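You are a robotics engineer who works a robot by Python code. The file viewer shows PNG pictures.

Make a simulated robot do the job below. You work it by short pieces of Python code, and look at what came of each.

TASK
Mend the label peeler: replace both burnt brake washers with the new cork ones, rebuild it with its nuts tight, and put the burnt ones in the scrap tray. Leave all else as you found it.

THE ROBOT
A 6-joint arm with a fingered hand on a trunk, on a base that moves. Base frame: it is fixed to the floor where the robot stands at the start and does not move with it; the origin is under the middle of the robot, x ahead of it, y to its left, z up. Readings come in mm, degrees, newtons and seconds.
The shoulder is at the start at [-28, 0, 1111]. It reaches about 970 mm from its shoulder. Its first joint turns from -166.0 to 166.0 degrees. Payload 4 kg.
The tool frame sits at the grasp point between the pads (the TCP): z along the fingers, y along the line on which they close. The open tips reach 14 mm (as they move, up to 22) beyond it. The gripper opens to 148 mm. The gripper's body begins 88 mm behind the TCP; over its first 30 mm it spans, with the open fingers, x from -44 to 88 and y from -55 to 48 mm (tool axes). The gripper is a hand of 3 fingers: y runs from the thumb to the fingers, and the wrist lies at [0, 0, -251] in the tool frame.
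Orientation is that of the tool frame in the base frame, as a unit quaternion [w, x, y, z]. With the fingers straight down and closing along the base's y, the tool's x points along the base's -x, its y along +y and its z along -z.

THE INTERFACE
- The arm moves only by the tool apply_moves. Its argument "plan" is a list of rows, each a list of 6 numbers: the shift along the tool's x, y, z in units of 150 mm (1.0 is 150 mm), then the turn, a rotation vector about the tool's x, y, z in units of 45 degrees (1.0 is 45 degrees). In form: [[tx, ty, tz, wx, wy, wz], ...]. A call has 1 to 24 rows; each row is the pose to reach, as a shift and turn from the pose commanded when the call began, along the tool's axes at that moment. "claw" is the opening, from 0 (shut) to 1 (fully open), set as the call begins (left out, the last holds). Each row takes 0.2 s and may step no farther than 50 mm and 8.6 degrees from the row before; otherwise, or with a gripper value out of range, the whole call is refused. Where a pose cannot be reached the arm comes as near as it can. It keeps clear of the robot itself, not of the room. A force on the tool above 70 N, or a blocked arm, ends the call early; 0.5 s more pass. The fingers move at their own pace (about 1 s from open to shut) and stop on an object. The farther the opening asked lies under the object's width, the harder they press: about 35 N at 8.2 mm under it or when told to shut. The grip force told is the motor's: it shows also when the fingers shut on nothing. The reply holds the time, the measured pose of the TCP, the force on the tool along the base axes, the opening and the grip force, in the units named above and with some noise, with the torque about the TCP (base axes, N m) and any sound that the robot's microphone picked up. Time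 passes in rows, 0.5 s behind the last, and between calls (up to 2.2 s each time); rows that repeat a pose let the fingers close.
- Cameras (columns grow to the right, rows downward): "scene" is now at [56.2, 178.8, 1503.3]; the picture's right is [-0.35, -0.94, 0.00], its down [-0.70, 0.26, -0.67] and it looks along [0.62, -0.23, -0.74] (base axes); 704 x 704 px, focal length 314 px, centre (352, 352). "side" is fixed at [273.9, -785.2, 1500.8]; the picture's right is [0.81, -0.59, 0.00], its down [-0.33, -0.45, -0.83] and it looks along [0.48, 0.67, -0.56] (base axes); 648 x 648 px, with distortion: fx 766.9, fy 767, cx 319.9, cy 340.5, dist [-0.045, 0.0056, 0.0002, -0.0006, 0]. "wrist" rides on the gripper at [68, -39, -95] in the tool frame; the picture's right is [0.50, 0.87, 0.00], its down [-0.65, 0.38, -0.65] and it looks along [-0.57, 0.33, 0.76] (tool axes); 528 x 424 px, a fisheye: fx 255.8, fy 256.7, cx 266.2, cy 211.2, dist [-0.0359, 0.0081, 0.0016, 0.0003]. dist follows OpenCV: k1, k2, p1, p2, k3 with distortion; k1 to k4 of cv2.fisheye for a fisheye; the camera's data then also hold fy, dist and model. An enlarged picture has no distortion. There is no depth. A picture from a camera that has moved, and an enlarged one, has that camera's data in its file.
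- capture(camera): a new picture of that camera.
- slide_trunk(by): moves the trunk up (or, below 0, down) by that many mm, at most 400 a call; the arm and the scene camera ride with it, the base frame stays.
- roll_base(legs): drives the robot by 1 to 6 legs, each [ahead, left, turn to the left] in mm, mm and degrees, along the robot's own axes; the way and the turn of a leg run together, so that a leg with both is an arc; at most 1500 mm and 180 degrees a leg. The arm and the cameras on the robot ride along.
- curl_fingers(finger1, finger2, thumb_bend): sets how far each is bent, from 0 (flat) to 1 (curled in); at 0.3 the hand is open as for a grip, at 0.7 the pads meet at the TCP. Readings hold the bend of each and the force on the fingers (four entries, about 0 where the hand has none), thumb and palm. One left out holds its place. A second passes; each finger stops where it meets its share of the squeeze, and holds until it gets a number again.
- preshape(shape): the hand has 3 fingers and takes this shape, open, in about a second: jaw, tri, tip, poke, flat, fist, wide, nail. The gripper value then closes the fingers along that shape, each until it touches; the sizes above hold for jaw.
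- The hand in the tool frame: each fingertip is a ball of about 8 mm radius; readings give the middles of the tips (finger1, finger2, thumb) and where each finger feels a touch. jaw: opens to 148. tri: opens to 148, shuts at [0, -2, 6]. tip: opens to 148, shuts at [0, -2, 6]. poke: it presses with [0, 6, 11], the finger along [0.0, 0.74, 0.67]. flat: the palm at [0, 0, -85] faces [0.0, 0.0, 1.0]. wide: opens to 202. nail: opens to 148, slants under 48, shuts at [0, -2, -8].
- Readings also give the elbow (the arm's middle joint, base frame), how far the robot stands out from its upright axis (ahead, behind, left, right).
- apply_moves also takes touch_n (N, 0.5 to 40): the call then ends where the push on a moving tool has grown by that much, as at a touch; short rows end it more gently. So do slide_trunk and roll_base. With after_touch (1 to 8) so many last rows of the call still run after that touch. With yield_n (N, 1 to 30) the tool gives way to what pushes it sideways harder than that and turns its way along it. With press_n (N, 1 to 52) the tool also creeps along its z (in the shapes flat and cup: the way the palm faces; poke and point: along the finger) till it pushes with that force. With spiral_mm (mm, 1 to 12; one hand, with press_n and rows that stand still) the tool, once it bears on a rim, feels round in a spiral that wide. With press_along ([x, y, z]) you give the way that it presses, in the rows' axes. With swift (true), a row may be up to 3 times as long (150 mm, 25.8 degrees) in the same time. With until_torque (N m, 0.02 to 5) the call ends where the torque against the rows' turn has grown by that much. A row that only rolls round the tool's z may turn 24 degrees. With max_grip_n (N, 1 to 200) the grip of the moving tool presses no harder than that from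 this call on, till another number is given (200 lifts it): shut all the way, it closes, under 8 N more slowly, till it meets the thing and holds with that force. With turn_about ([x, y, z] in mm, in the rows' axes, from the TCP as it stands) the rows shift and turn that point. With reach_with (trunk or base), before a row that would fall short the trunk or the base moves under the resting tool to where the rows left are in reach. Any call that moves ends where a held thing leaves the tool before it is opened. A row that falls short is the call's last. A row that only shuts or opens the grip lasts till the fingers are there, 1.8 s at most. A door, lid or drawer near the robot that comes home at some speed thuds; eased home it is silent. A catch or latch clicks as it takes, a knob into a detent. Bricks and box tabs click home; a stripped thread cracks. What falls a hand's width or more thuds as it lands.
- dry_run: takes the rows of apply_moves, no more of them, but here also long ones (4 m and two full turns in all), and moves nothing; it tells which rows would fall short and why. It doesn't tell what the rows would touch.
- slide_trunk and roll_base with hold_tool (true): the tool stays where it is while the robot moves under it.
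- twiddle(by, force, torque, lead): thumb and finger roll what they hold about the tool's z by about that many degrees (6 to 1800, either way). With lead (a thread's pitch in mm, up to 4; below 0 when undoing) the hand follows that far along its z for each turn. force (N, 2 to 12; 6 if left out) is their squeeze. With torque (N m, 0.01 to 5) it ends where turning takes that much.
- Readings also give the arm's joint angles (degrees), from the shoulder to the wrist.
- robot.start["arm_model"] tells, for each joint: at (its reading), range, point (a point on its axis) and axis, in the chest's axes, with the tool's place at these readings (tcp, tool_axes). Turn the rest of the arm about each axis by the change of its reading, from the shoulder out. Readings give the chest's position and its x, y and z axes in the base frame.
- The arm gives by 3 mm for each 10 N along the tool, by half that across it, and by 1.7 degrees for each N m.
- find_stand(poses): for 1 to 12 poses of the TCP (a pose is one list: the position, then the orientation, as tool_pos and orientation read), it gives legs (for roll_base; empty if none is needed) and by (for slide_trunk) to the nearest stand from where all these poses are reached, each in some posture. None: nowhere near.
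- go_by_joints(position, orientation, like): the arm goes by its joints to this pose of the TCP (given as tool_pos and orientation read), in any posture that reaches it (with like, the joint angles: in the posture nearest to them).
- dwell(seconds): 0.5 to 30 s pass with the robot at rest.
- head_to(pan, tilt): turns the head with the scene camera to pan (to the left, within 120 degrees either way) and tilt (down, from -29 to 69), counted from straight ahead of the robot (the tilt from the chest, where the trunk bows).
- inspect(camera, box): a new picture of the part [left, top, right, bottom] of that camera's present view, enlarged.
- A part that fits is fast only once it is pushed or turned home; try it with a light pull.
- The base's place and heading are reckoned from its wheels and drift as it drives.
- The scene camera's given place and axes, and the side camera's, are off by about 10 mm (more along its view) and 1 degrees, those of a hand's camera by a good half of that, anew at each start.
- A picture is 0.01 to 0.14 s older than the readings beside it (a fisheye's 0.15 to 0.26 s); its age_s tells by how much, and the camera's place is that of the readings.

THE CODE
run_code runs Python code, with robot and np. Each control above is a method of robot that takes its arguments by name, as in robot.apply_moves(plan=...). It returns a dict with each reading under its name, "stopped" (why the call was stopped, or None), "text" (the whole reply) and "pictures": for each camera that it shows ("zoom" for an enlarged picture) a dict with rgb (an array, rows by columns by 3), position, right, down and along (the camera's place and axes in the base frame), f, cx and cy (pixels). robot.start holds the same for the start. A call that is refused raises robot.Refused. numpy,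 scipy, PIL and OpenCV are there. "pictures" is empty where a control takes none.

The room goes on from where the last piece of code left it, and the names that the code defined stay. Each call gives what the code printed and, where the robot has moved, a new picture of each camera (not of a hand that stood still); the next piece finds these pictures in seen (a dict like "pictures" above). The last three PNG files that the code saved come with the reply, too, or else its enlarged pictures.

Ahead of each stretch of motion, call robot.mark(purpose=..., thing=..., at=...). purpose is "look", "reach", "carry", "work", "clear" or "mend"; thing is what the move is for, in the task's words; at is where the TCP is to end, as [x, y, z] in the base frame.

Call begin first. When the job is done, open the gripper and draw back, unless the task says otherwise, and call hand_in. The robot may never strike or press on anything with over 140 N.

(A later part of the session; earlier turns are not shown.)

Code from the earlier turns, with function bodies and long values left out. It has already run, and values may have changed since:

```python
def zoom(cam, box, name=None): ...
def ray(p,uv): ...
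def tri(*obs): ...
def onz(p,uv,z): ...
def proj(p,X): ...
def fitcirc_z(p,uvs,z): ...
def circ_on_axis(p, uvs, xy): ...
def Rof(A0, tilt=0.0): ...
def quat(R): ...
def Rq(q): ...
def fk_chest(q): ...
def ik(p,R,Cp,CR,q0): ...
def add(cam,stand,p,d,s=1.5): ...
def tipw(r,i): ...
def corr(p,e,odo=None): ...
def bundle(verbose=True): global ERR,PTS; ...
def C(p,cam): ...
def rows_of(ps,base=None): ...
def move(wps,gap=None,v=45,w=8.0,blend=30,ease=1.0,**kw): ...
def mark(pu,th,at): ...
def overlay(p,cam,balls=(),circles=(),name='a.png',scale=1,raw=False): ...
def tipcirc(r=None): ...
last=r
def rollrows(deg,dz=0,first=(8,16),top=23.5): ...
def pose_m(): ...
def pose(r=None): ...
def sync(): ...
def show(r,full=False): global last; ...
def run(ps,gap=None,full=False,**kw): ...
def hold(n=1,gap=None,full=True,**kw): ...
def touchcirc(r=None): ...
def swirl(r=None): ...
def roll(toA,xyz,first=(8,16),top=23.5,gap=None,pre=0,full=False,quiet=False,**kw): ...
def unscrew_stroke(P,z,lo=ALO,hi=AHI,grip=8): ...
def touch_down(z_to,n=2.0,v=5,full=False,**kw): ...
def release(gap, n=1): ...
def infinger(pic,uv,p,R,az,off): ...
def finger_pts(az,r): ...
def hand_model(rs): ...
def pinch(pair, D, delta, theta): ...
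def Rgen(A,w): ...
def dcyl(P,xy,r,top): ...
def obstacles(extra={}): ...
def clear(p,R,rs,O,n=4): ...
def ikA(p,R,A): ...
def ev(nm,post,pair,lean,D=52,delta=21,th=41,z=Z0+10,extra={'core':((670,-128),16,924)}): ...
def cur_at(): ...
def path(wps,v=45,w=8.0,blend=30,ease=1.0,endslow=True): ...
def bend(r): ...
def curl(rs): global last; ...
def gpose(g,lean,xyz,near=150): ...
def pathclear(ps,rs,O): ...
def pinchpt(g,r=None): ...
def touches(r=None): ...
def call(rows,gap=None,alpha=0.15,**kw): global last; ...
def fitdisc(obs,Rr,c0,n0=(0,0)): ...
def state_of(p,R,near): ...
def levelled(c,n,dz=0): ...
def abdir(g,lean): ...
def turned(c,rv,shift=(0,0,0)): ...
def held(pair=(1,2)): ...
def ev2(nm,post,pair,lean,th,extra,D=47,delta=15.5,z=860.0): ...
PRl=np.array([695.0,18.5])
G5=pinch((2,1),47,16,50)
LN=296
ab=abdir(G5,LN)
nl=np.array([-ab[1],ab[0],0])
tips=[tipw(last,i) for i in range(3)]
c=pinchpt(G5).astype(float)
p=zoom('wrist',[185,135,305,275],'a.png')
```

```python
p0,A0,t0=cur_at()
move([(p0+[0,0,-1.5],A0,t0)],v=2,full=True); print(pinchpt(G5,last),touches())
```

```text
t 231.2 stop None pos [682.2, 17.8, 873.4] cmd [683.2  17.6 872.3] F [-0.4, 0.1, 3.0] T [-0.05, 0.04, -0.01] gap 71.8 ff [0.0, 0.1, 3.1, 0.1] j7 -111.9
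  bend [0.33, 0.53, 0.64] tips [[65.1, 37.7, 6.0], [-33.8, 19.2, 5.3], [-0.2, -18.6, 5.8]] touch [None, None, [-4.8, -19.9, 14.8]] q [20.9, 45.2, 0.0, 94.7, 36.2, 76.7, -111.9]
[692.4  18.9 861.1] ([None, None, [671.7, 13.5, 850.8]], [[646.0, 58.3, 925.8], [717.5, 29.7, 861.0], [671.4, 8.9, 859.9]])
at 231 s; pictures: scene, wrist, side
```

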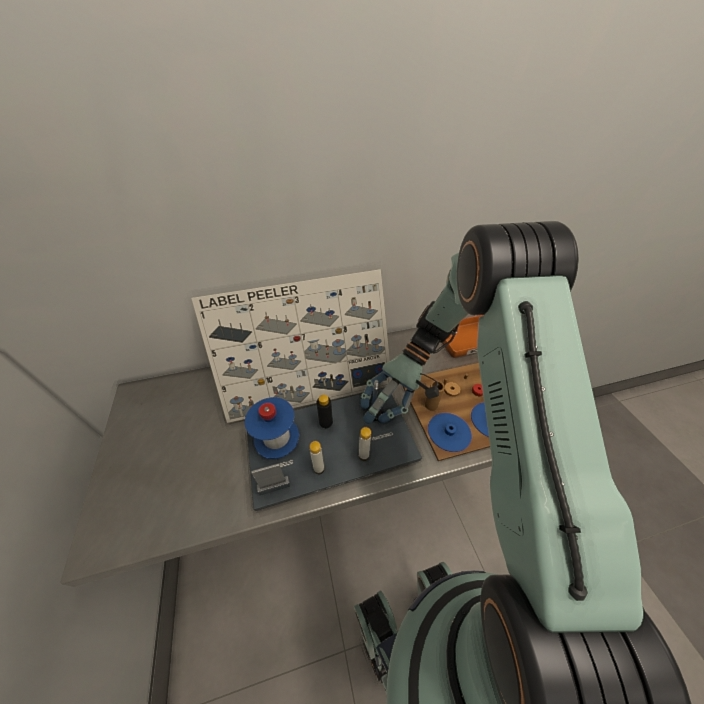

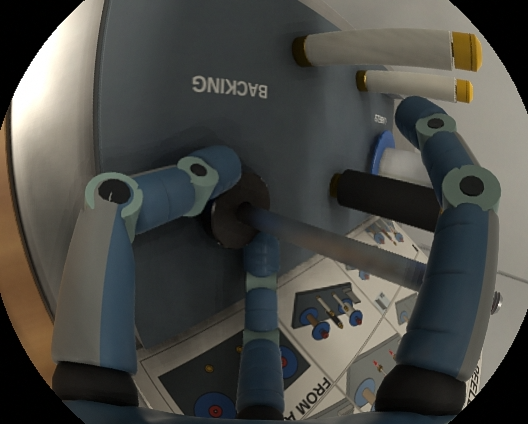

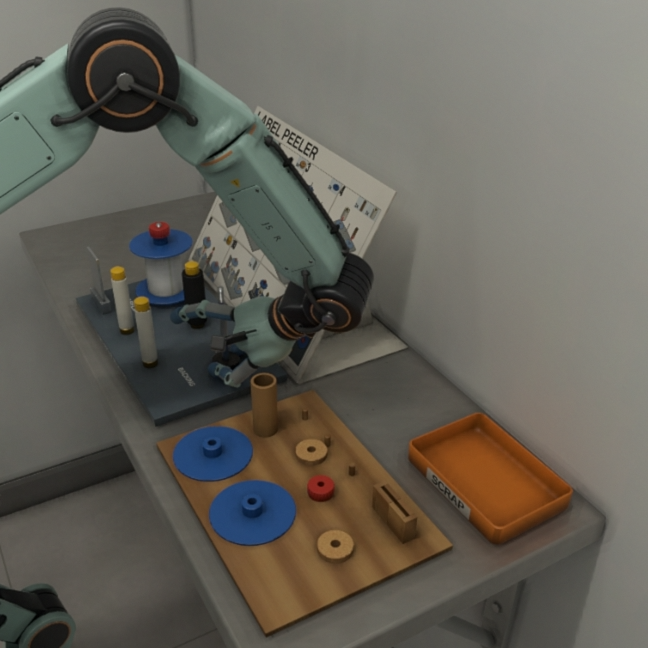

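```python
def rep(r=None):
    r=r or last; T,tp=touches(r); out=[]
    for i in range(3):
        if T and T[i] is not None:
            d=np.array(T[i])-tp[i]; out.append(f'f{i}: c{T[i]} tip{tp[i]} |d|={np.linalg.norm(d):.1f} alpha={np.degrees(np.arcsin(-d[2]/np.linalg.norm(d))):.0f}')
    F=np.array(r['contact_force']); print('  ',' | '.join(out),' Fab %.1f Fnl %.1f Fz %.1f'%(F@ab,F@nl,F[2]))
mark('reach','burnt brake washer (right spindle)',pose()[0])
curl([None,30,None]); rep()
p=zoom('wrist',[185,135,305,275],'a.png')
```

```text
t 232.5 stop None pos [683.4, 15.5, 875.4] cmd [683.2  17.6 872.3] F [2.0, -0.9, 6.2] T [-0.02, -0.02, 0.02] gap 71.9 ff [0.0, 0.0, 4.9, 0.0] j7 -111.9
  bend [0.33, 0.55, 0.66] tips [[65.1, 37.7, 6.0], [-29.4, 20.4, 7.5], [-0.6, -19.5, 6.4]] touch [None, None, [-5.6, -20.3, 16.2]] q [21.0, 45.2, 0.0, 94.5, 36.1, 76.9, -111.9]
  r [75.2 35.8 19.5]
   f2: c[673.0, 11.8, 851.2] tip[672.3, 6.3, 860.8] |d|=11.1 alpha=60  Fab 1.4 Fnl -1.7 Fz 6.2
at 232 s; pictures: scene, wrist, side, a.png
```

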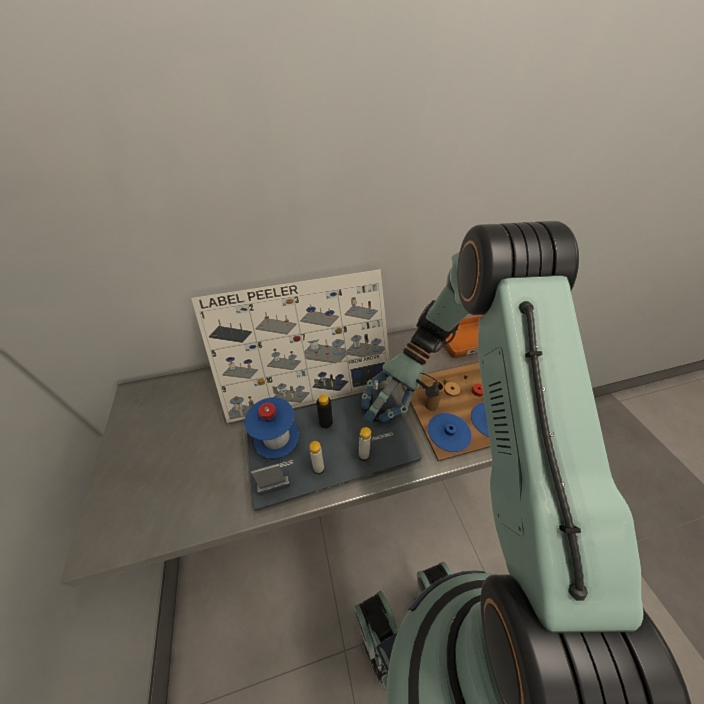

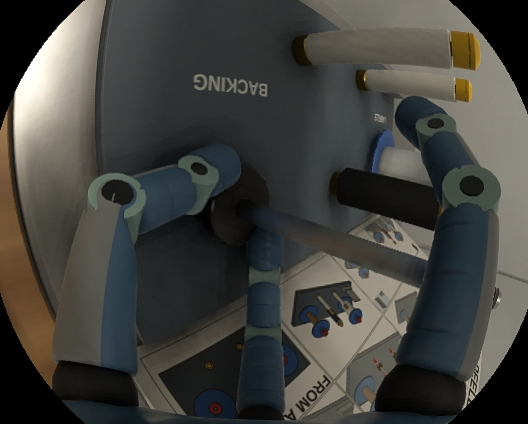

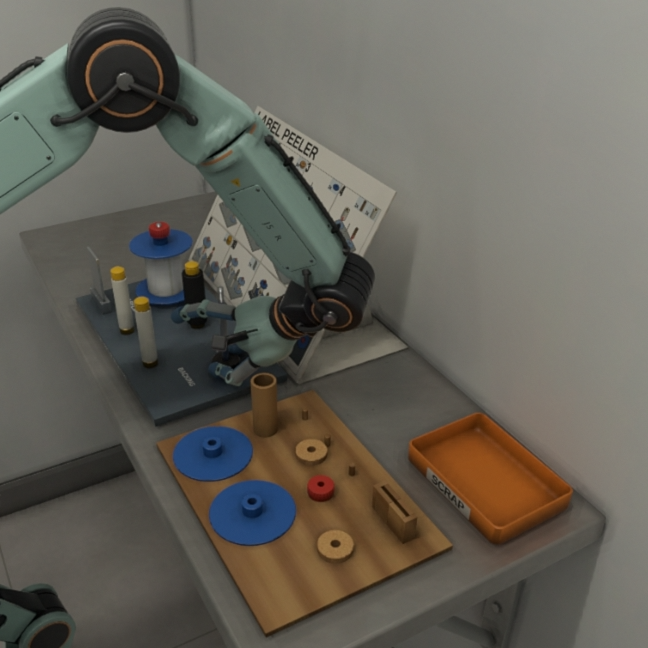

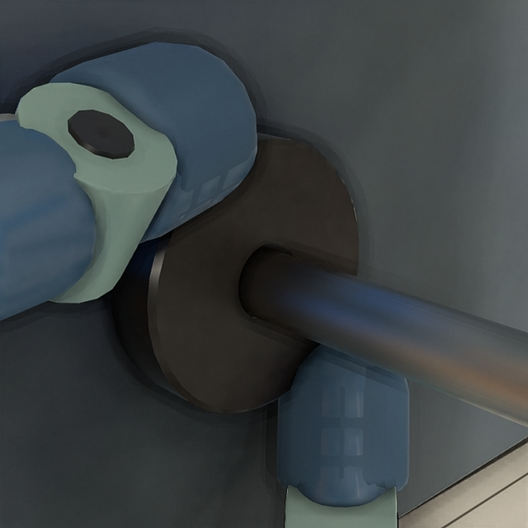

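```python
r=robot.capture(camera='wrist'); print([k for k in r.keys()]); print(r['text'])
if 'fingertips' in r: show(r,True); rep(r)
```

```text
['stopped', 'text', 'taken', 'pictures']
taken
at 232 s; pictures: none, as the robot has not moved
```

```python
r=robot.dwell(seconds=0.5); show(r,True); rep(r); print(pinchpt(G5,last),touches())
p=zoom('wrist',[185,135,305,275],'a.png')
```

```text
t 233.0 stop None pos [683.4, 17.4, 874.2] cmd [683.2  17.6 872.3] F [1.9, 1.7, 2.5] T [0.05, -0.08, -0.01] gap 73.8 ff [0.0, 0.0, 0.8, 0.1] j7 -112.1
  bend [0.33, 0.56, 0.61] tips [[65.1, 37.7, 6.0], [-27.7, 20.0, 7.9], [0.1, -20.9, 3.7]] touch [None, None, [-4.7, -21.8, 13.0]] q [20.9, 45.2, 0.0, 94.6, 36.3, 76.7, -112.1]
   f2: c[672.5, 10.6, 851.8] tip[671.9, 5.4, 860.9] |d|=10.5 alpha=60  Fab 2.5 Fnl 0.7 Fz 2.5
[693.6  18.5 861.9] ([None, None, [672.5, 10.6, 851.8]], [[647.1, 57.7, 926.6], [713.3, 32.7, 864.1], [671.9, 5.4, 860.9]])
at 233 s; pictures: scene, wrist, side, a.png
```

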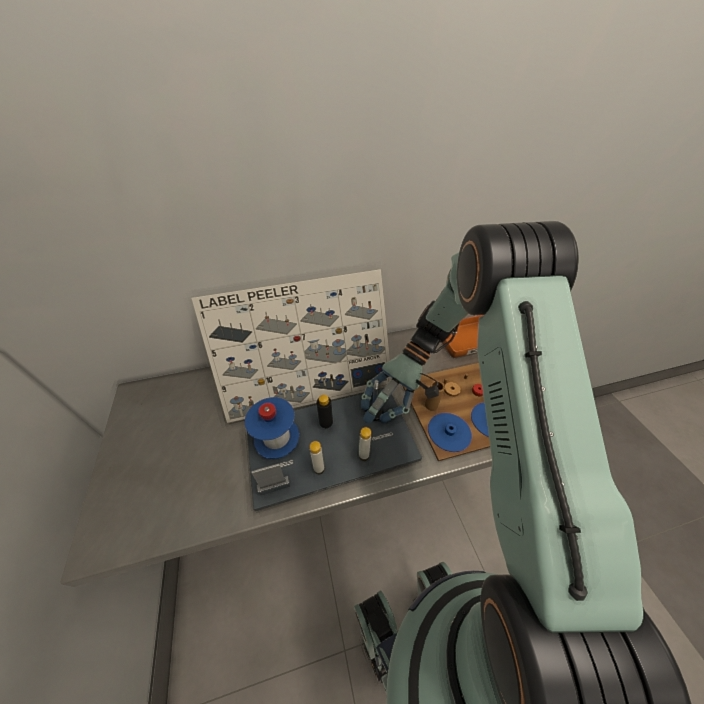

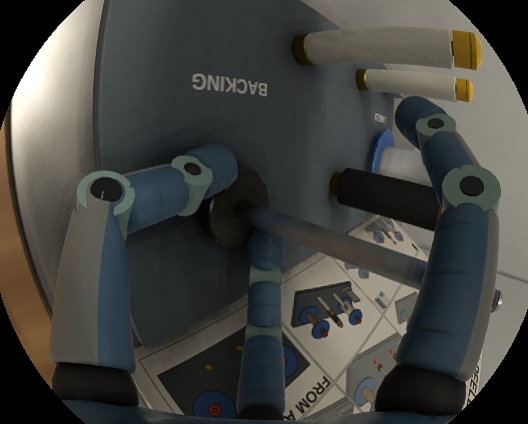

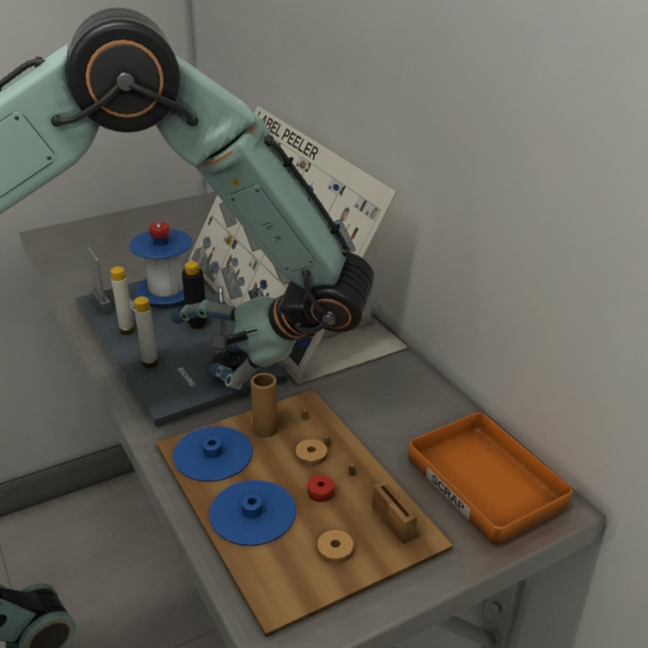

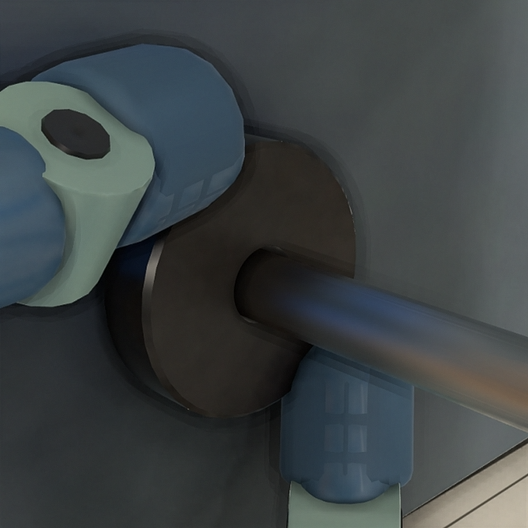

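```python
p=zoom('side',[200,335,260,395],'b.png')
p=zoom('scene',[355,392,395,432],'c.png')
p=zoom('wrist',[215,185,315,315],'a.png')
print(last['text'])
```

```text
clock: 233.0
tool_pos: [683.4, 17.4, 874.2]
orientation: [-0.246, 0.181, 0.888, 0.345]
contact_force: [1.9, 1.7, 2.5]
mean force: [1.76, 0.69, 4.19]
torque: [0.05, -0.08, -0.01]
finger_gap: 73.8
finger_force: 0.0
shape: fingers
bend: [0.33, 0.56, 0.61]
finger forces: [0.0, 0.0, 0.1, 0.1, 0.8, 0.1]
fingertips: [[65.1, 37.7, 6.0], [-27.7, 20.0, 7.9], [0.1, -20.9, 3.7]]
touch: [-, -, [-4.7, -21.8, 13.0]]
joint angles: [20.9, 45.2, 0.0, 94.6, 36.3, 76.7, -112.1]
elbow: [563.5, -68.6, 1309.1]
trunk travel left (down, up): [-262.0, 55.0]
robot x, y, heading: [290.9, 37.6, -0.4]
stands out: [539.0, 286.0, 355.0, 260.0]
chest position: [230.4, 38.3, 1116.4]
chest axes: [[0.9895, -0.0041, -0.1447], [0.0041, 1.0, -0.0001], [0.1447, -0.0005, 0.9895]]
head pan, tilt: [-20.6, 48.1]
at 233 s; pictures: b.png, c.png, a.png
```

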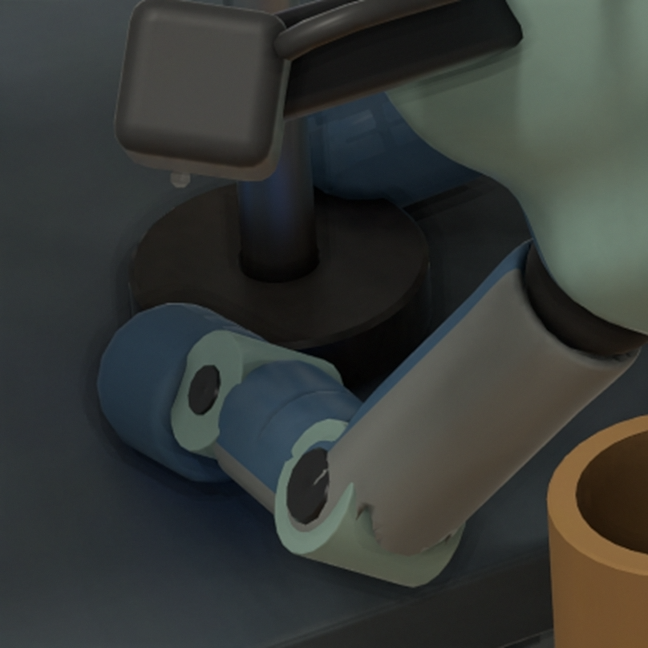

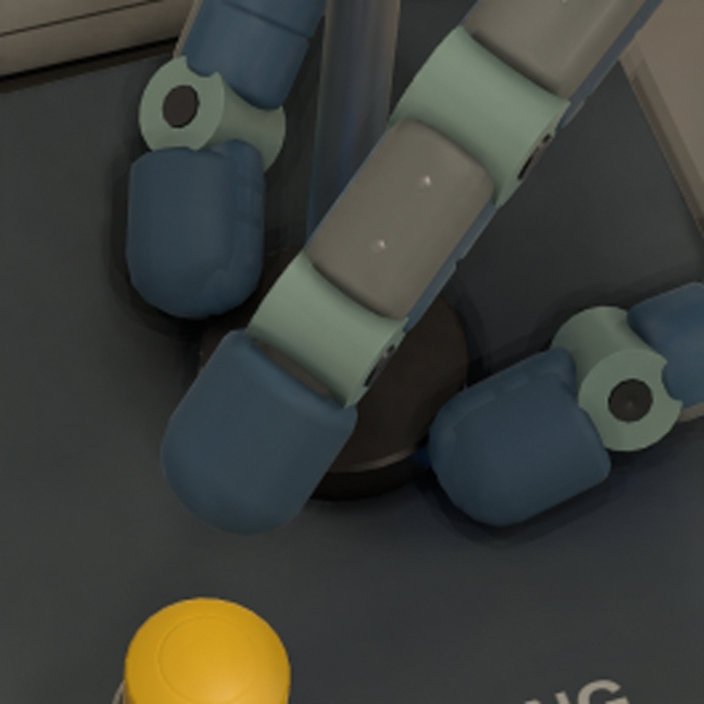

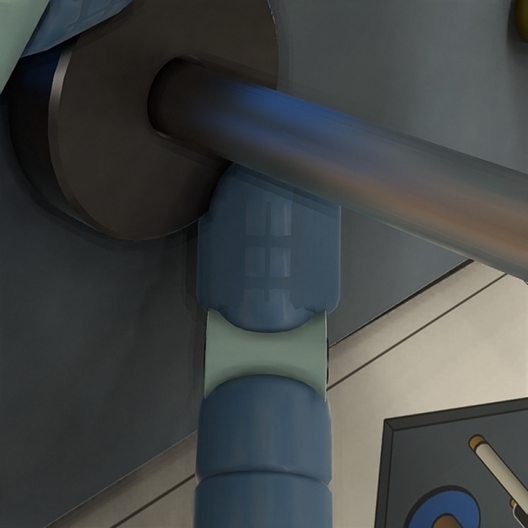

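```python
mark('work','burnt brake washer (right spindle)',pose()[0]+[0,0,3])
p0,A0,t0=cur_at()
move([(p0+[0,0,3.5],A0,t0)],v=2,full=True); rep(); print(pinchpt(G5,last),touches())
p=zoom('side',[200,335,260,395],'b.png')
p=zoom('scene',[355,392,395,432],'c.png')
p=zoom('wrist',[185,135,305,275],'a.png')
```

```text
t 234.3 stop None pos [684.0, 17.3, 876.6] cmd [683.2  17.6 875.8] F [2.4, 1.3, 0.9] T [0.04, -0.07, -0.03] gap 71.9 ff [0.0, 3.5, 0.2, 0.0] j7 -111.9
  bend [0.33, 0.57, 0.63] tips [[65.1, 37.7, 6.0], [-27.0, 17.3, 6.2], [-0.4, -18.9, 5.0]] touch [None, [-28.9, 12.7, 14.8], None] q [20.9, 44.9, 0.0, 94.7, 36.2, 77.0, -111.9]
   f1: c[709.1, 32.2, 857.5] tip[712.5, 29.7, 866.5] |d|=9.9 alpha=65  Fab 2.7 Fnl 0.1 Fz 0.9
[694.2  18.4 864.3] ([None, [709.1, 32.2, 857.5], None], [[647.6, 57.6, 929.0], [712.5, 29.7, 866.5], [673.5, 7.5, 863.3]])
at 234 s; pictures: scene, wrist, side, b.png, c.png, a.png
```

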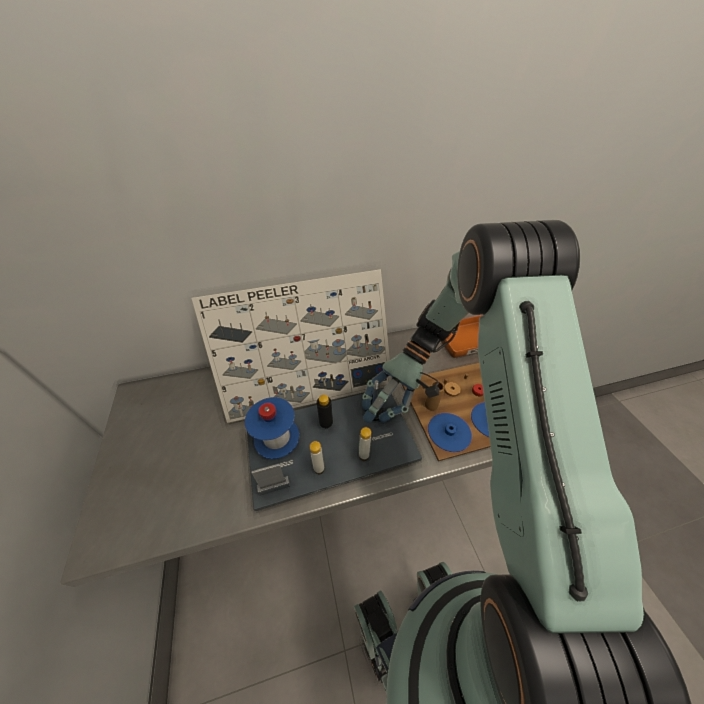

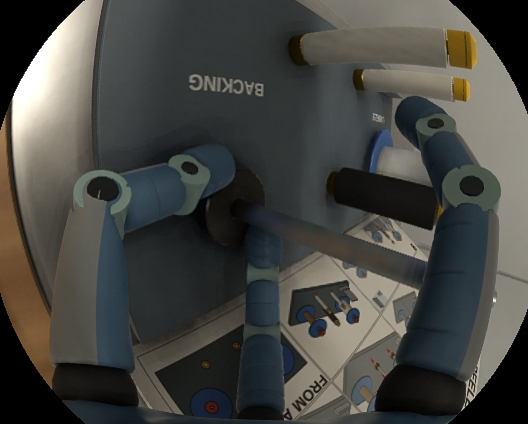

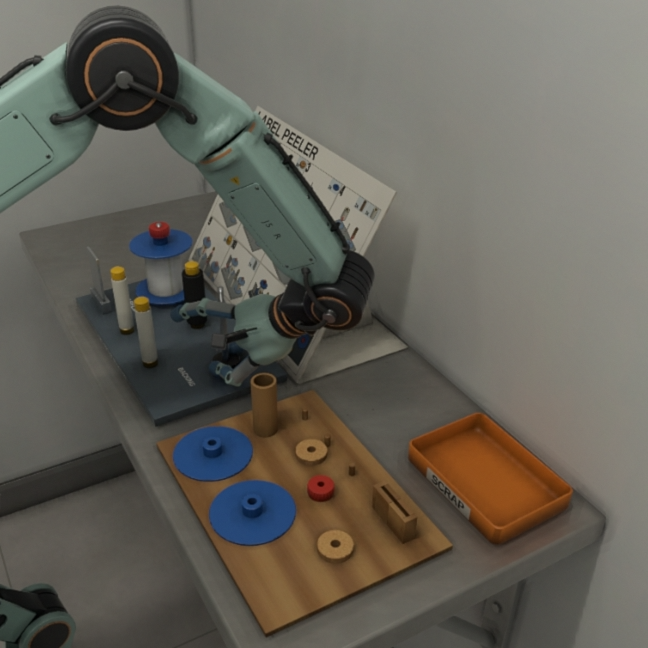

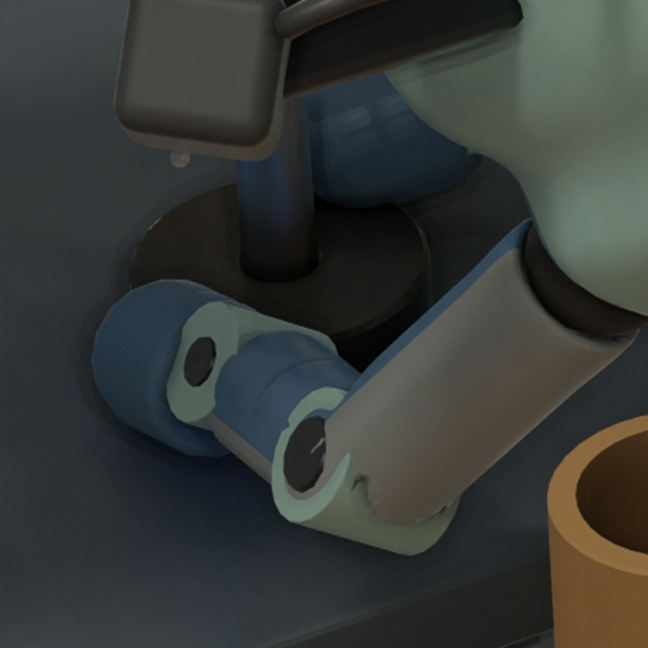

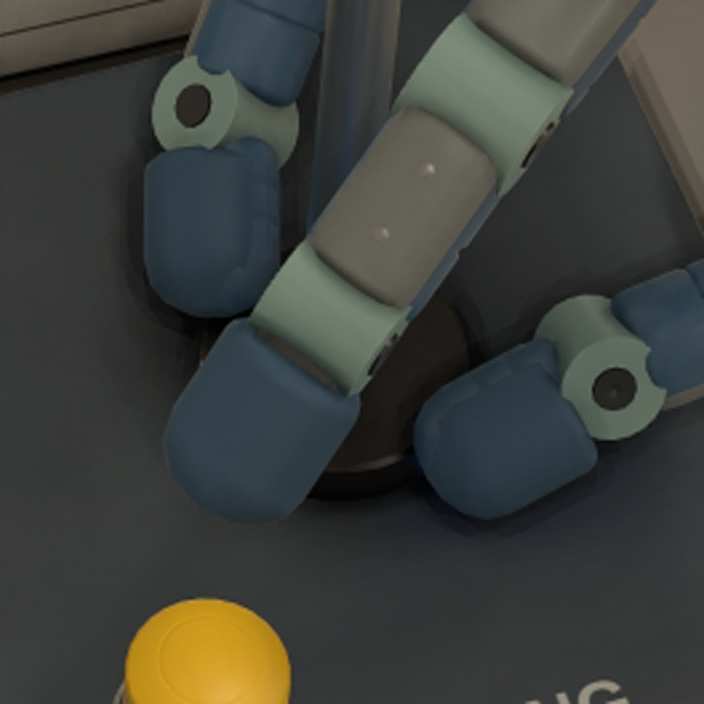

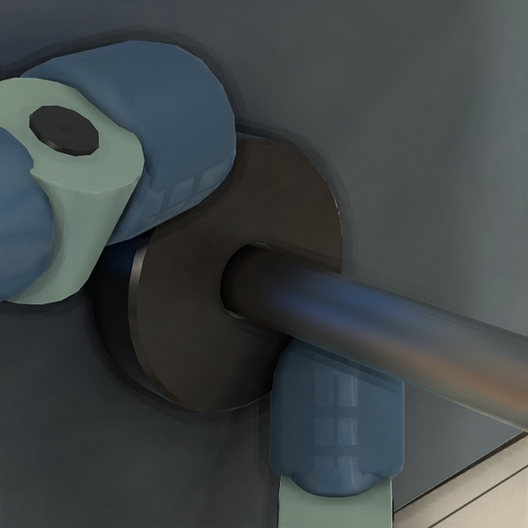

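```python
mark('mend','burnt brake washer (right spindle)',pose()[0]+[1.6,0.8,-2.6])
curl([None,35.3,18.4]); rep()
p0,A0,t0=cur_at(); pe=np.r_[p0[:2]+1.8*ab[:2],873.2]
move([(pe-15*nl+[0,0,2.5],A0,t0),(pe-15*nl,A0,t0),(pe+0.8*nl,A0,t0)],v=4,blend=2,full=True); rep(); print(pinchpt(G5,last),touches())
p=zoom('side',[200,335,260,395],'b.png')
p=zoom('scene',[355,392,395,432],'c.png')
p=zoom('wrist',[185,135,305,275],'a.png')
```

```text
t 235.6 stop None pos [682.8, 16.2, 876.6] cmd [683.2  17.6 875.8] F [0.2, -0.1, 0.4] T [0.02, -0.04, -0.01] gap 71.9 ff [0.0, 0.8, 0.1, 0.0] j7 -111.9
  bend [0.33, 0.55, 0.65] tips [[65.1, 37.7, 6.0], [-27.8, 18.6, 7.4], [-0.3, -19.6, 5.0]] touch [None, [-29.0, 13.4, 12.1], None] q [21.0, 44.8, 0.0, 94.8, 36.2, 76.9, -111.9]
  r [75.2 33.4 19.6]
   f1: c[709.2, 29.5, 859.6] tip[712.3, 30.0, 866.0] |d|=7.1 alpha=64  Fab 0.1 Fnl -0.2 Fz 0.4
t 238.1 stop None pos [686.7, 15.2, 873.7] cmd [684.4  19.1 873.2] F [2.2, -2.9, 1.8] T [-0.08, -0.09, -0.1] gap 73.8 ff [0.0, 0.0, 0.0, 0.1] j7 -111.7
  bend [0.33, 0.54, 0.62] tips [[65.1, 37.7, 6.0], [-30.2, 19.1, 7.3], [0.2, -21.3, 5.0]] touch None q [20.9, 45.2, 0.0, 94.3, 36.2, 76.8, -111.7]
     Fab 0.7 Fnl -3.6 Fz 1.8
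[696.9  16.2 861.4] ([], [[650.2, 55.9, 925.7], [718.5, 28.9, 862.1], [674.6, 3.8, 859.5]])
at 238 s; pictures: scene, wrist, side, b.png, c.png, a.png
```

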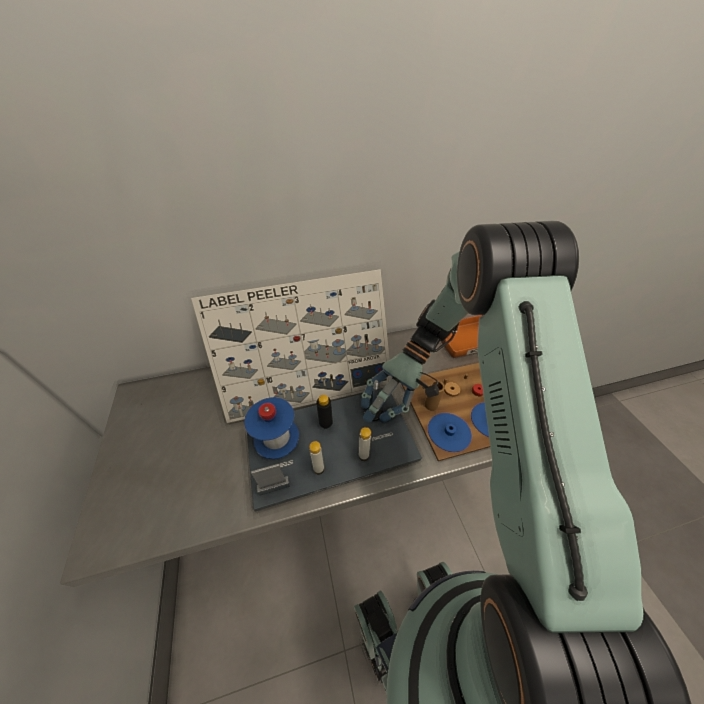

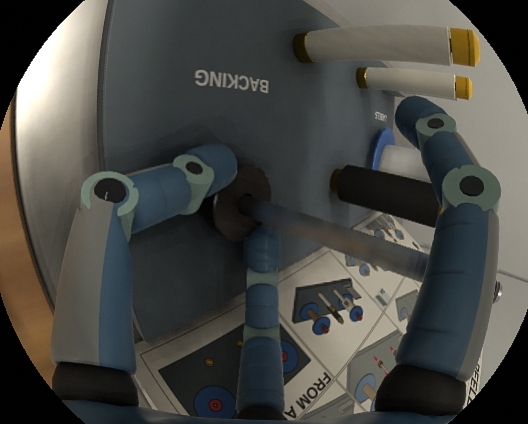

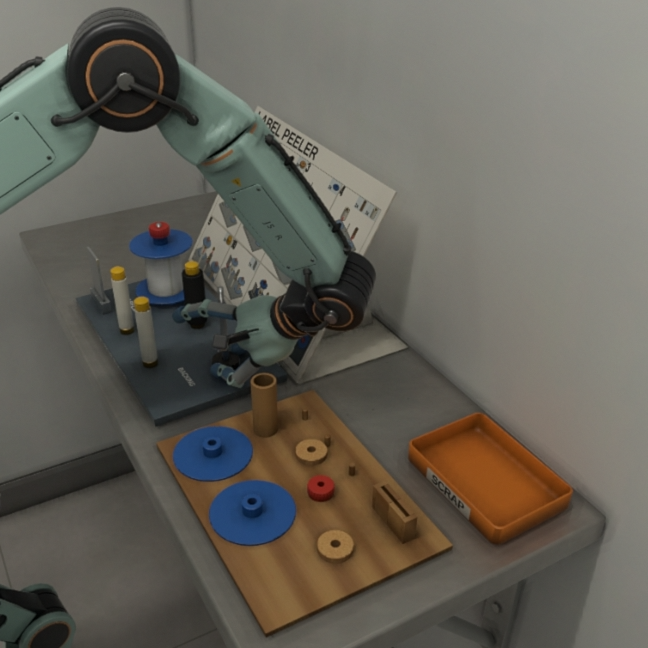

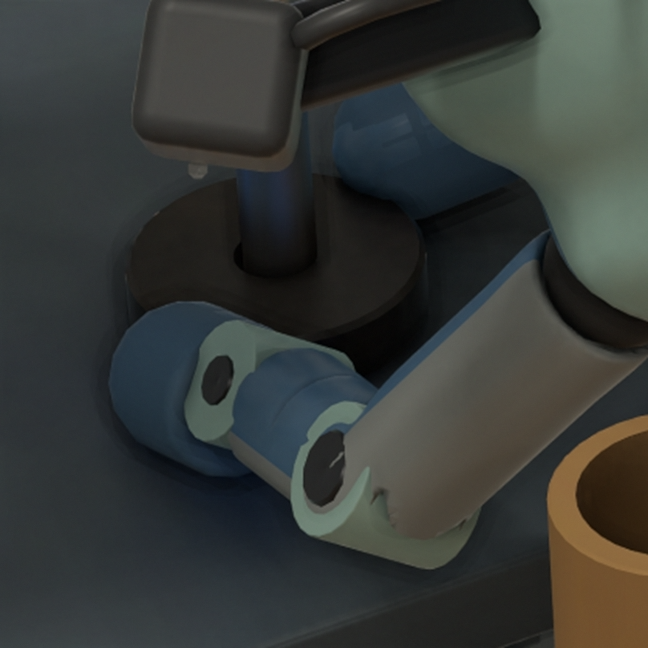

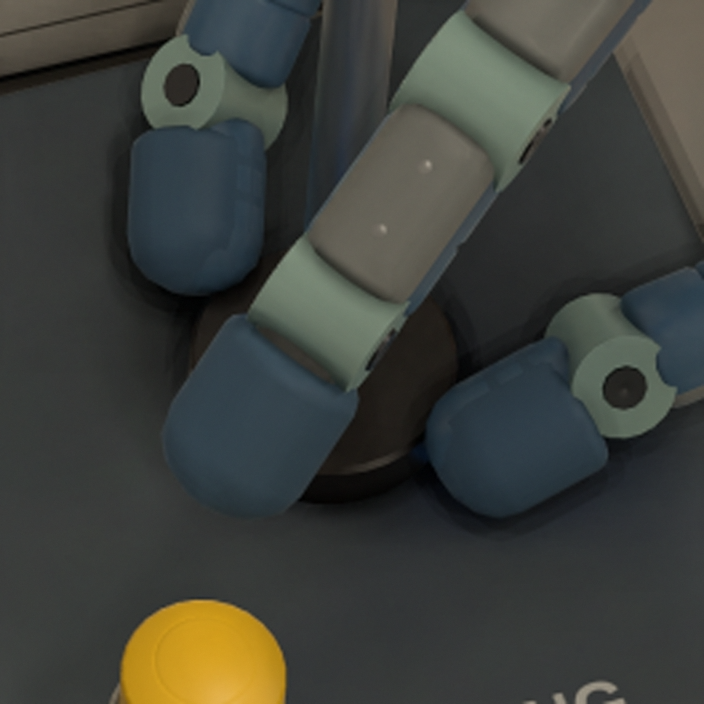

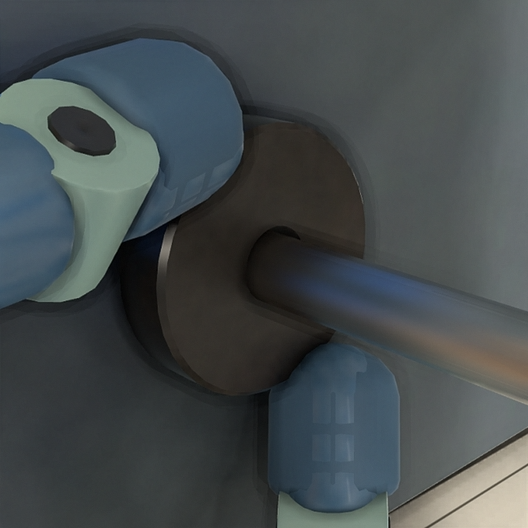

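```python
p0,A0,t0=cur_at()
move([(p0+4*nl,A0,t0)],v=2,full=True); rep(); print(pinchpt(G5,last),touches())
def mid(r=None):
    r=r or last; a=tipw(r,2); b=tipw(r,1); m=(a+b)/2; d=m-np.r_[PRc,0]
    print('   mid ab %.1f nl %.1f z %.1f |AB| %.1f dz(f2-th) %.1f'%(d@ab,d@nl,m[2],np.linalg.norm(a-b),b[2]-a[2])); return m
PRc=np.array([695,19.0]); mid()
p=zoom('scene',[355,392,395,432],'c.png')
p=zoom('wrist',[185,135,305,275],'a.png')
```

```text
t 239.4 stop None pos [681.6, 22.8, 874.3] cmd [682.5  22.7 873.4] F [-1.2, 0.4, 0.2] T [-0.01, 0.04, -0.01] gap 71.8 ff [0.0, 0.0, 0.5, 0.0] j7 -111.8
  bend [0.33, 0.53, 0.64] tips [[65.1, 37.7, 6.0], [-33.3, 19.9, 7.2], [0.0, -18.9, 6.1]] touch [None, None, [-4.6, -21.0, 15.0]] q [20.4, 44.9, 0.0, 95.1, 36.6, 76.4, -111.8]
   f2: c[670.4, 18.0, 851.1] tip[670.4, 13.9, 860.5] |d|=10.3 alpha=66  Fab -0.9 Fnl 0.9 Fz 0.2
[691.8  23.9 862. ] ([None, None, [670.4, 18.0, 851.1]], [[645.3, 63.3, 926.6], [716.3, 36.6, 861.4], [670.4, 13.9, 860.5]])
   mid ab 1.2 nl 6.3 z 861.0 |AB| 51.1 dz(f2-th) 0.9
at 239 s; pictures: scene, wrist, side, c.png, a.png
```

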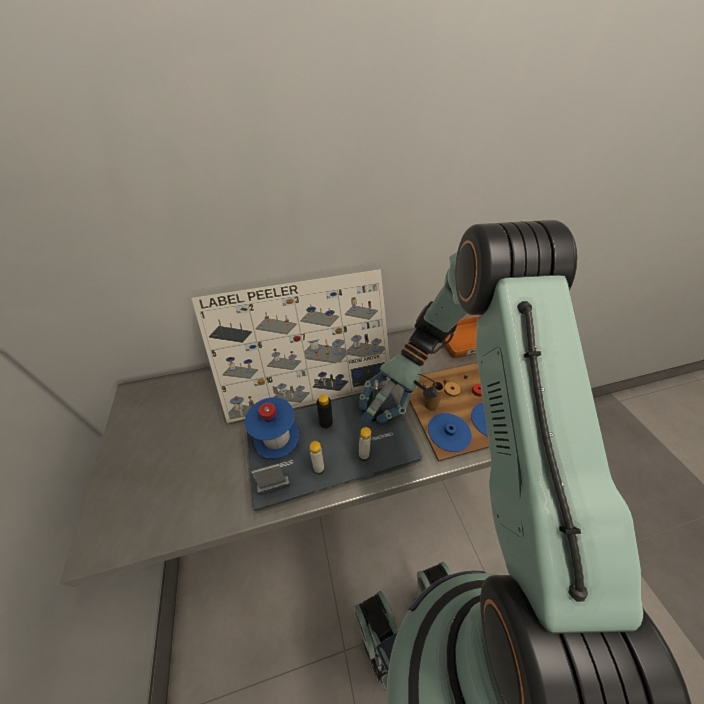

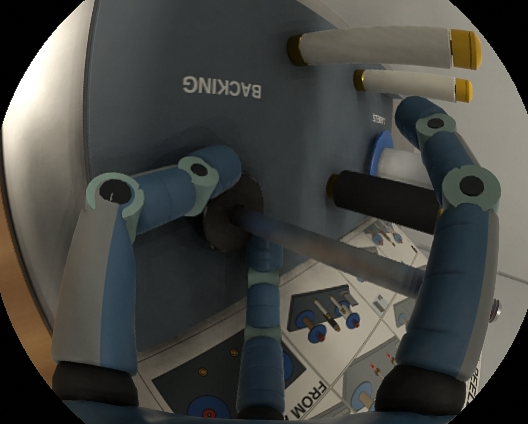

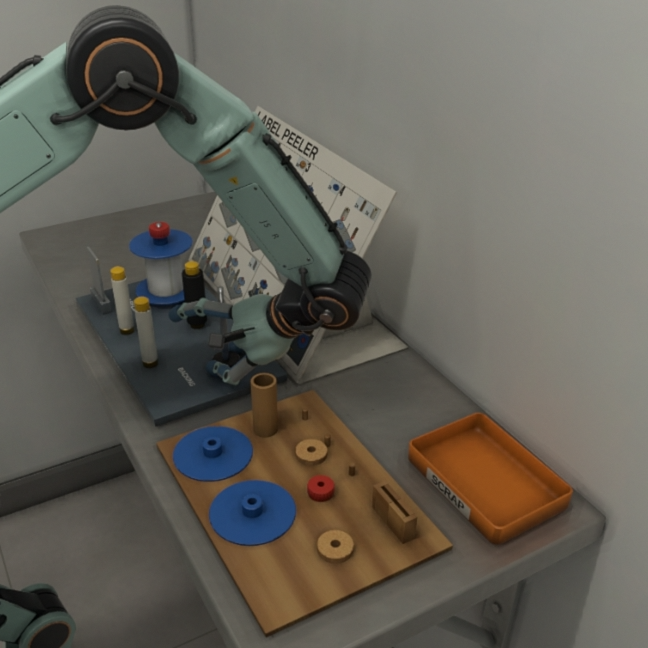

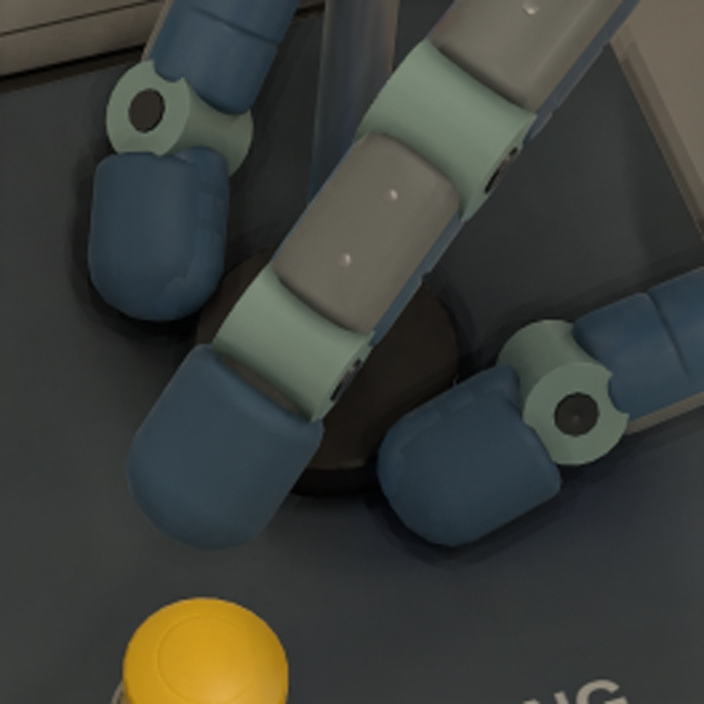

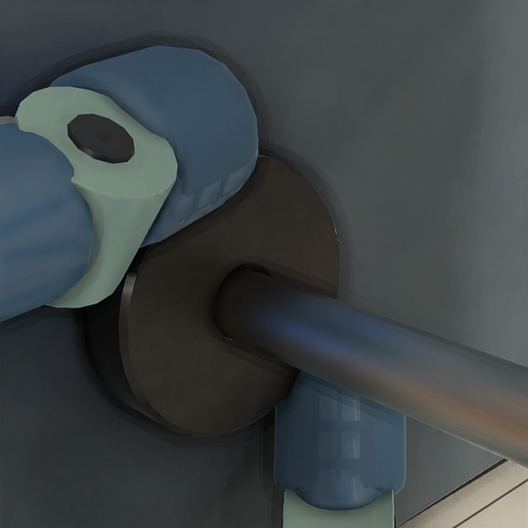

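```python
p0,A0,t0=cur_at()
move([(np.r_[p0[:2]-5.0*nl[:2],873.9],A0,t0)],v=2.5,full=True); rep(); mid()
```

```text
t 240.7 stop None pos [684.9, 17.3, 875.6] cmd [684.7  18.2 873.9] F [-1.6, 1.9, 2.7] T [0.06, 0.01, -0.01] gap 72.5 ff [0.1, 0.0, 0.5, 0.0] j7 -111.7
  bend [0.33, 0.54, 0.64] tips [[65.1, 37.7, 6.0], [-30.9, 19.9, 6.3], [0.4, -20.3, 7.4]] touch [None, None, [-4.9, -22.5, 16.0]] q [20.8, 45.2, 0.0, 94.4, 36.2, 77.0, -111.7]
   f2: c[672.8, 12.1, 850.8] tip[672.3, 8.4, 860.5] |d|=10.4 alpha=69  Fab -0.6 Fnl 2.4 Fz 2.7
   mid ab 0.3 nl 0.5 z 862.5 |AB| 51.0 dz(f2-th) 4.1
at 241 s; pictures: scene, wrist, side
```

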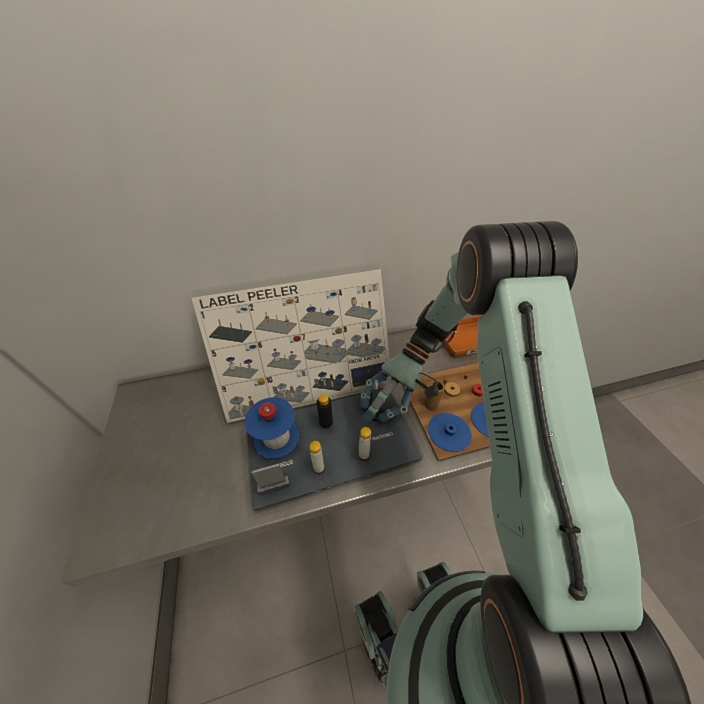

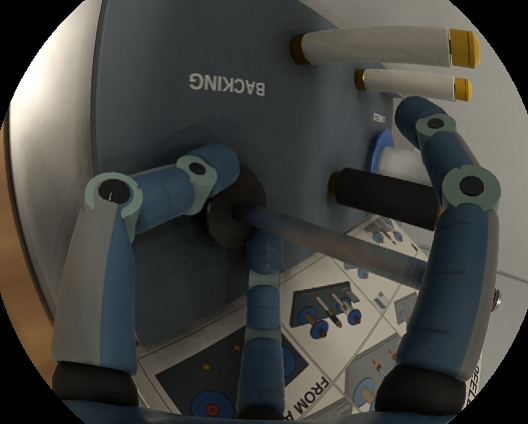

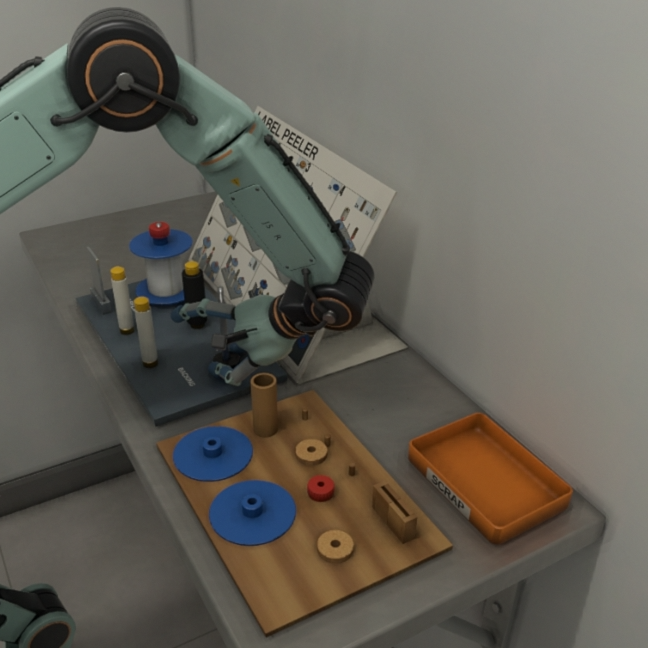

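```python
for k in range(3):
    r=robot.dwell(seconds=0.5); show(r,True); print('   mean',r.get('mean force')); rep(r); mid(r)
```

```text
t 241.4 stop None pos [684.6, 17.4, 874.5] cmd [684.7  18.2 873.9] F [0.3, 1.1, 0.4] T [0.04, 0.0, -0.01] gap 72.1 ff [0.0, 1.2, 0.7, 0.0] j7 -111.8
  bend [0.33, 0.56, 0.65] tips [[65.1, 37.7, 6.0], [-31.1, 16.8, 5.3], [-0.5, -19.4, 7.2]] touch [None, [-30.3, 12.4, 8.2], [-4.8, -17.4, 6.7]] q [20.8, 45.2, 0.0, 94.4, 36.3, 76.9, -111.8]
   mean [-0.32, 0.54, 0.77]
   f1: c[712.8, 27.2, 858.7] tip[716.5, 28.1, 862.5] |d|=5.4 alpha=45 | f2: c[677.9, 9.2, 858.4] tip[673.3, 8.8, 859.5] |d|=4.7 alpha=13  Fab 0.8 Fnl 0.9 Fz 0.4
   mid ab -0.3 nl -0.4 z 861.0 |AB| 47.4 dz(f2-th) 3.0
t 241.9 stop None pos [684.5, 17.3, 874.3] cmd [684.7  18.2 873.9] F [-0.6, 0.0, -0.4] T [0.02, -0.03, -0.04] gap 72.0 ff [0.0, 0.0, 0.0, 0.0] j7 -111.7
  bend [0.33, 0.55, 0.64] tips [[65.1, 37.7, 6.0], [-30.2, 16.4, 5.8], [0.2, -18.8, 6.3]] touch None q [20.8, 45.2, 0.0, 94.4, 36.3, 76.9, -111.7]
   mean [0.18, 0.0, 0.77]
     Fab -0.5 Fnl 0.3 Fz -0.4
   mid ab -0.9 nl -0.2 z 861.4 |AB| 46.5 dz(f2-th) 1.7
t 242.4 stop None pos [684.5, 17.4, 874.3] cmd [684.7  18.2 873.9] F [-0.1, 0.1, 0.2] T [0.01, 0.01, 0.0] gap 72.0 ff [0.1, 0.0, 0.0, 0.1] j7 -111.7
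  bend [0.33, 0.55, 0.64] tips [[65.1, 37.7, 6.0], [-31.1, 18.2, 5.9], [0.2, -18.8, 6.3]] touch None q [20.8, 45.3, 0.0, 94.4, 36.3, 76.9, -111.7]
   mean [-0.06, 0.09, -0.02]
     Fab -0.0 Fnl 0.1 Fz 0.2
   mid ab 0.1 nl 0.1 z 861.6 |AB| 48.5 dz(f2-th) 2.1
at 242 s; pictures: scene, wrist, side
```

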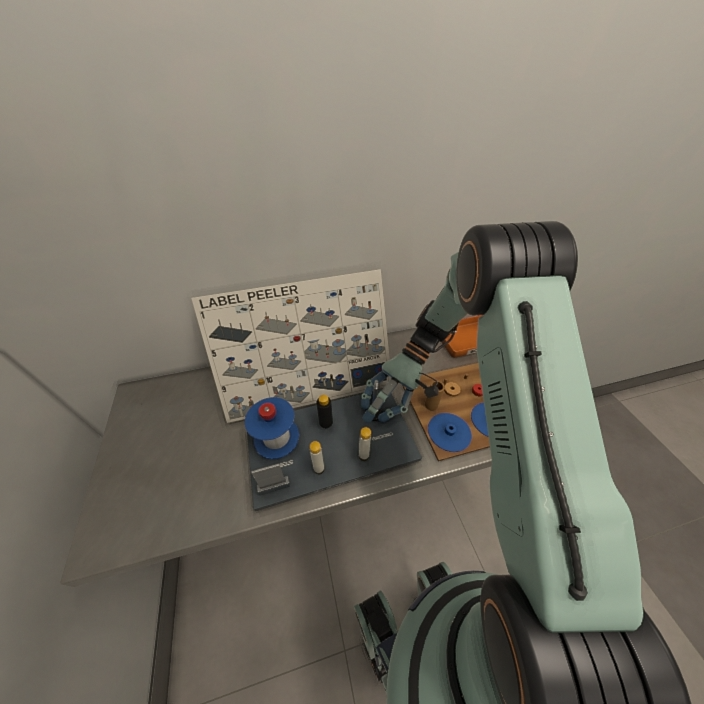

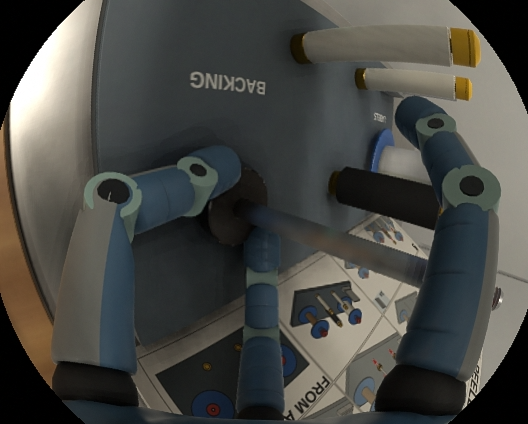

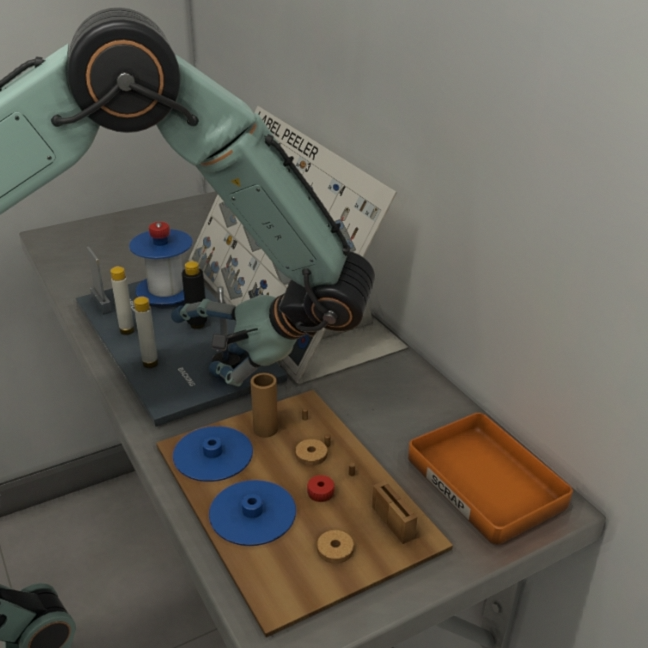

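```python
pc,Rc=pose(); cth=pc+Rc@np.array([0,-18.6,6])
move([turned(cth,1.3*nl,(0,0,0.15))],v=2,w=1,full=True); rep(); mid()
mark('reach','burnt brake washer (right spindle)',pose()[0])
curl([None,30,14.5]); rep(); mid()
p=zoom('side',[200,335,260,395],'b.png')
p=zoom('wrist',[185,135,305,275],'a.png')
```

```text
t 243.2 stop None pos [684.5, 17.1, 874.6] cmd [684.9  18.2 873.9] F [0.1, 0.3, -0.3] T [-0.02, 0.02, 0.02] gap 72.0 ff [0.0, 0.0, 0.1, 0.0] j7 -110.4
  bend [0.33, 0.55, 0.64] tips [[65.1, 37.7, 6.0], [-31.1, 18.2, 5.9], [0.2, -18.8, 6.3]] touch None q [20.6, 45.4, 0.0, 93.8, 35.7, 77.4, -110.4]
     Fab 0.2 Fnl 0.2 Fz -0.3
   mid ab -0.3 nl -0.2 z 861.6 |AB| 48.5 dz(f2-th) 1.0
t 244.3 stop None pos [685.0, 17.4, 874.3] cmd [684.9  18.2 873.9] F [1.2, 1.8, 2.8] T [0.01, 0.02, 0.03] gap 69.7 ff [0.0, 7.9, 7.2, 0.0] j7 -110.3
  bend [0.33, 0.57, 0.65] tips [[65.1, 37.7, 6.0], [-26.6, 16.8, 6.1], [0.7, -14.7, 5.9]] touch [None, [-27.6, 13.3, 13.2], [-3.3, -16.1, 11.2]] q [20.5, 45.5, 0.0, 93.7, 35.7, 77.4, -110.3]
  r [75.2 31.5 14.7]
   f1: c[709.5, 31.5, 856.6] tip[712.8, 29.2, 863.6] |d|=8.1 alpha=60 | f2: c[676.0, 13.3, 857.1] tip[675.2, 11.3, 863.5] |d|=6.8 alpha=71  Fab 1.9 Fnl 1.1 Fz 2.8
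   mid ab -0.4 nl 1.6 z 863.5 |AB| 41.7 dz(f2-th) 0.1
at 244 s; pictures: scene, wrist, side, b.png, a.png
```

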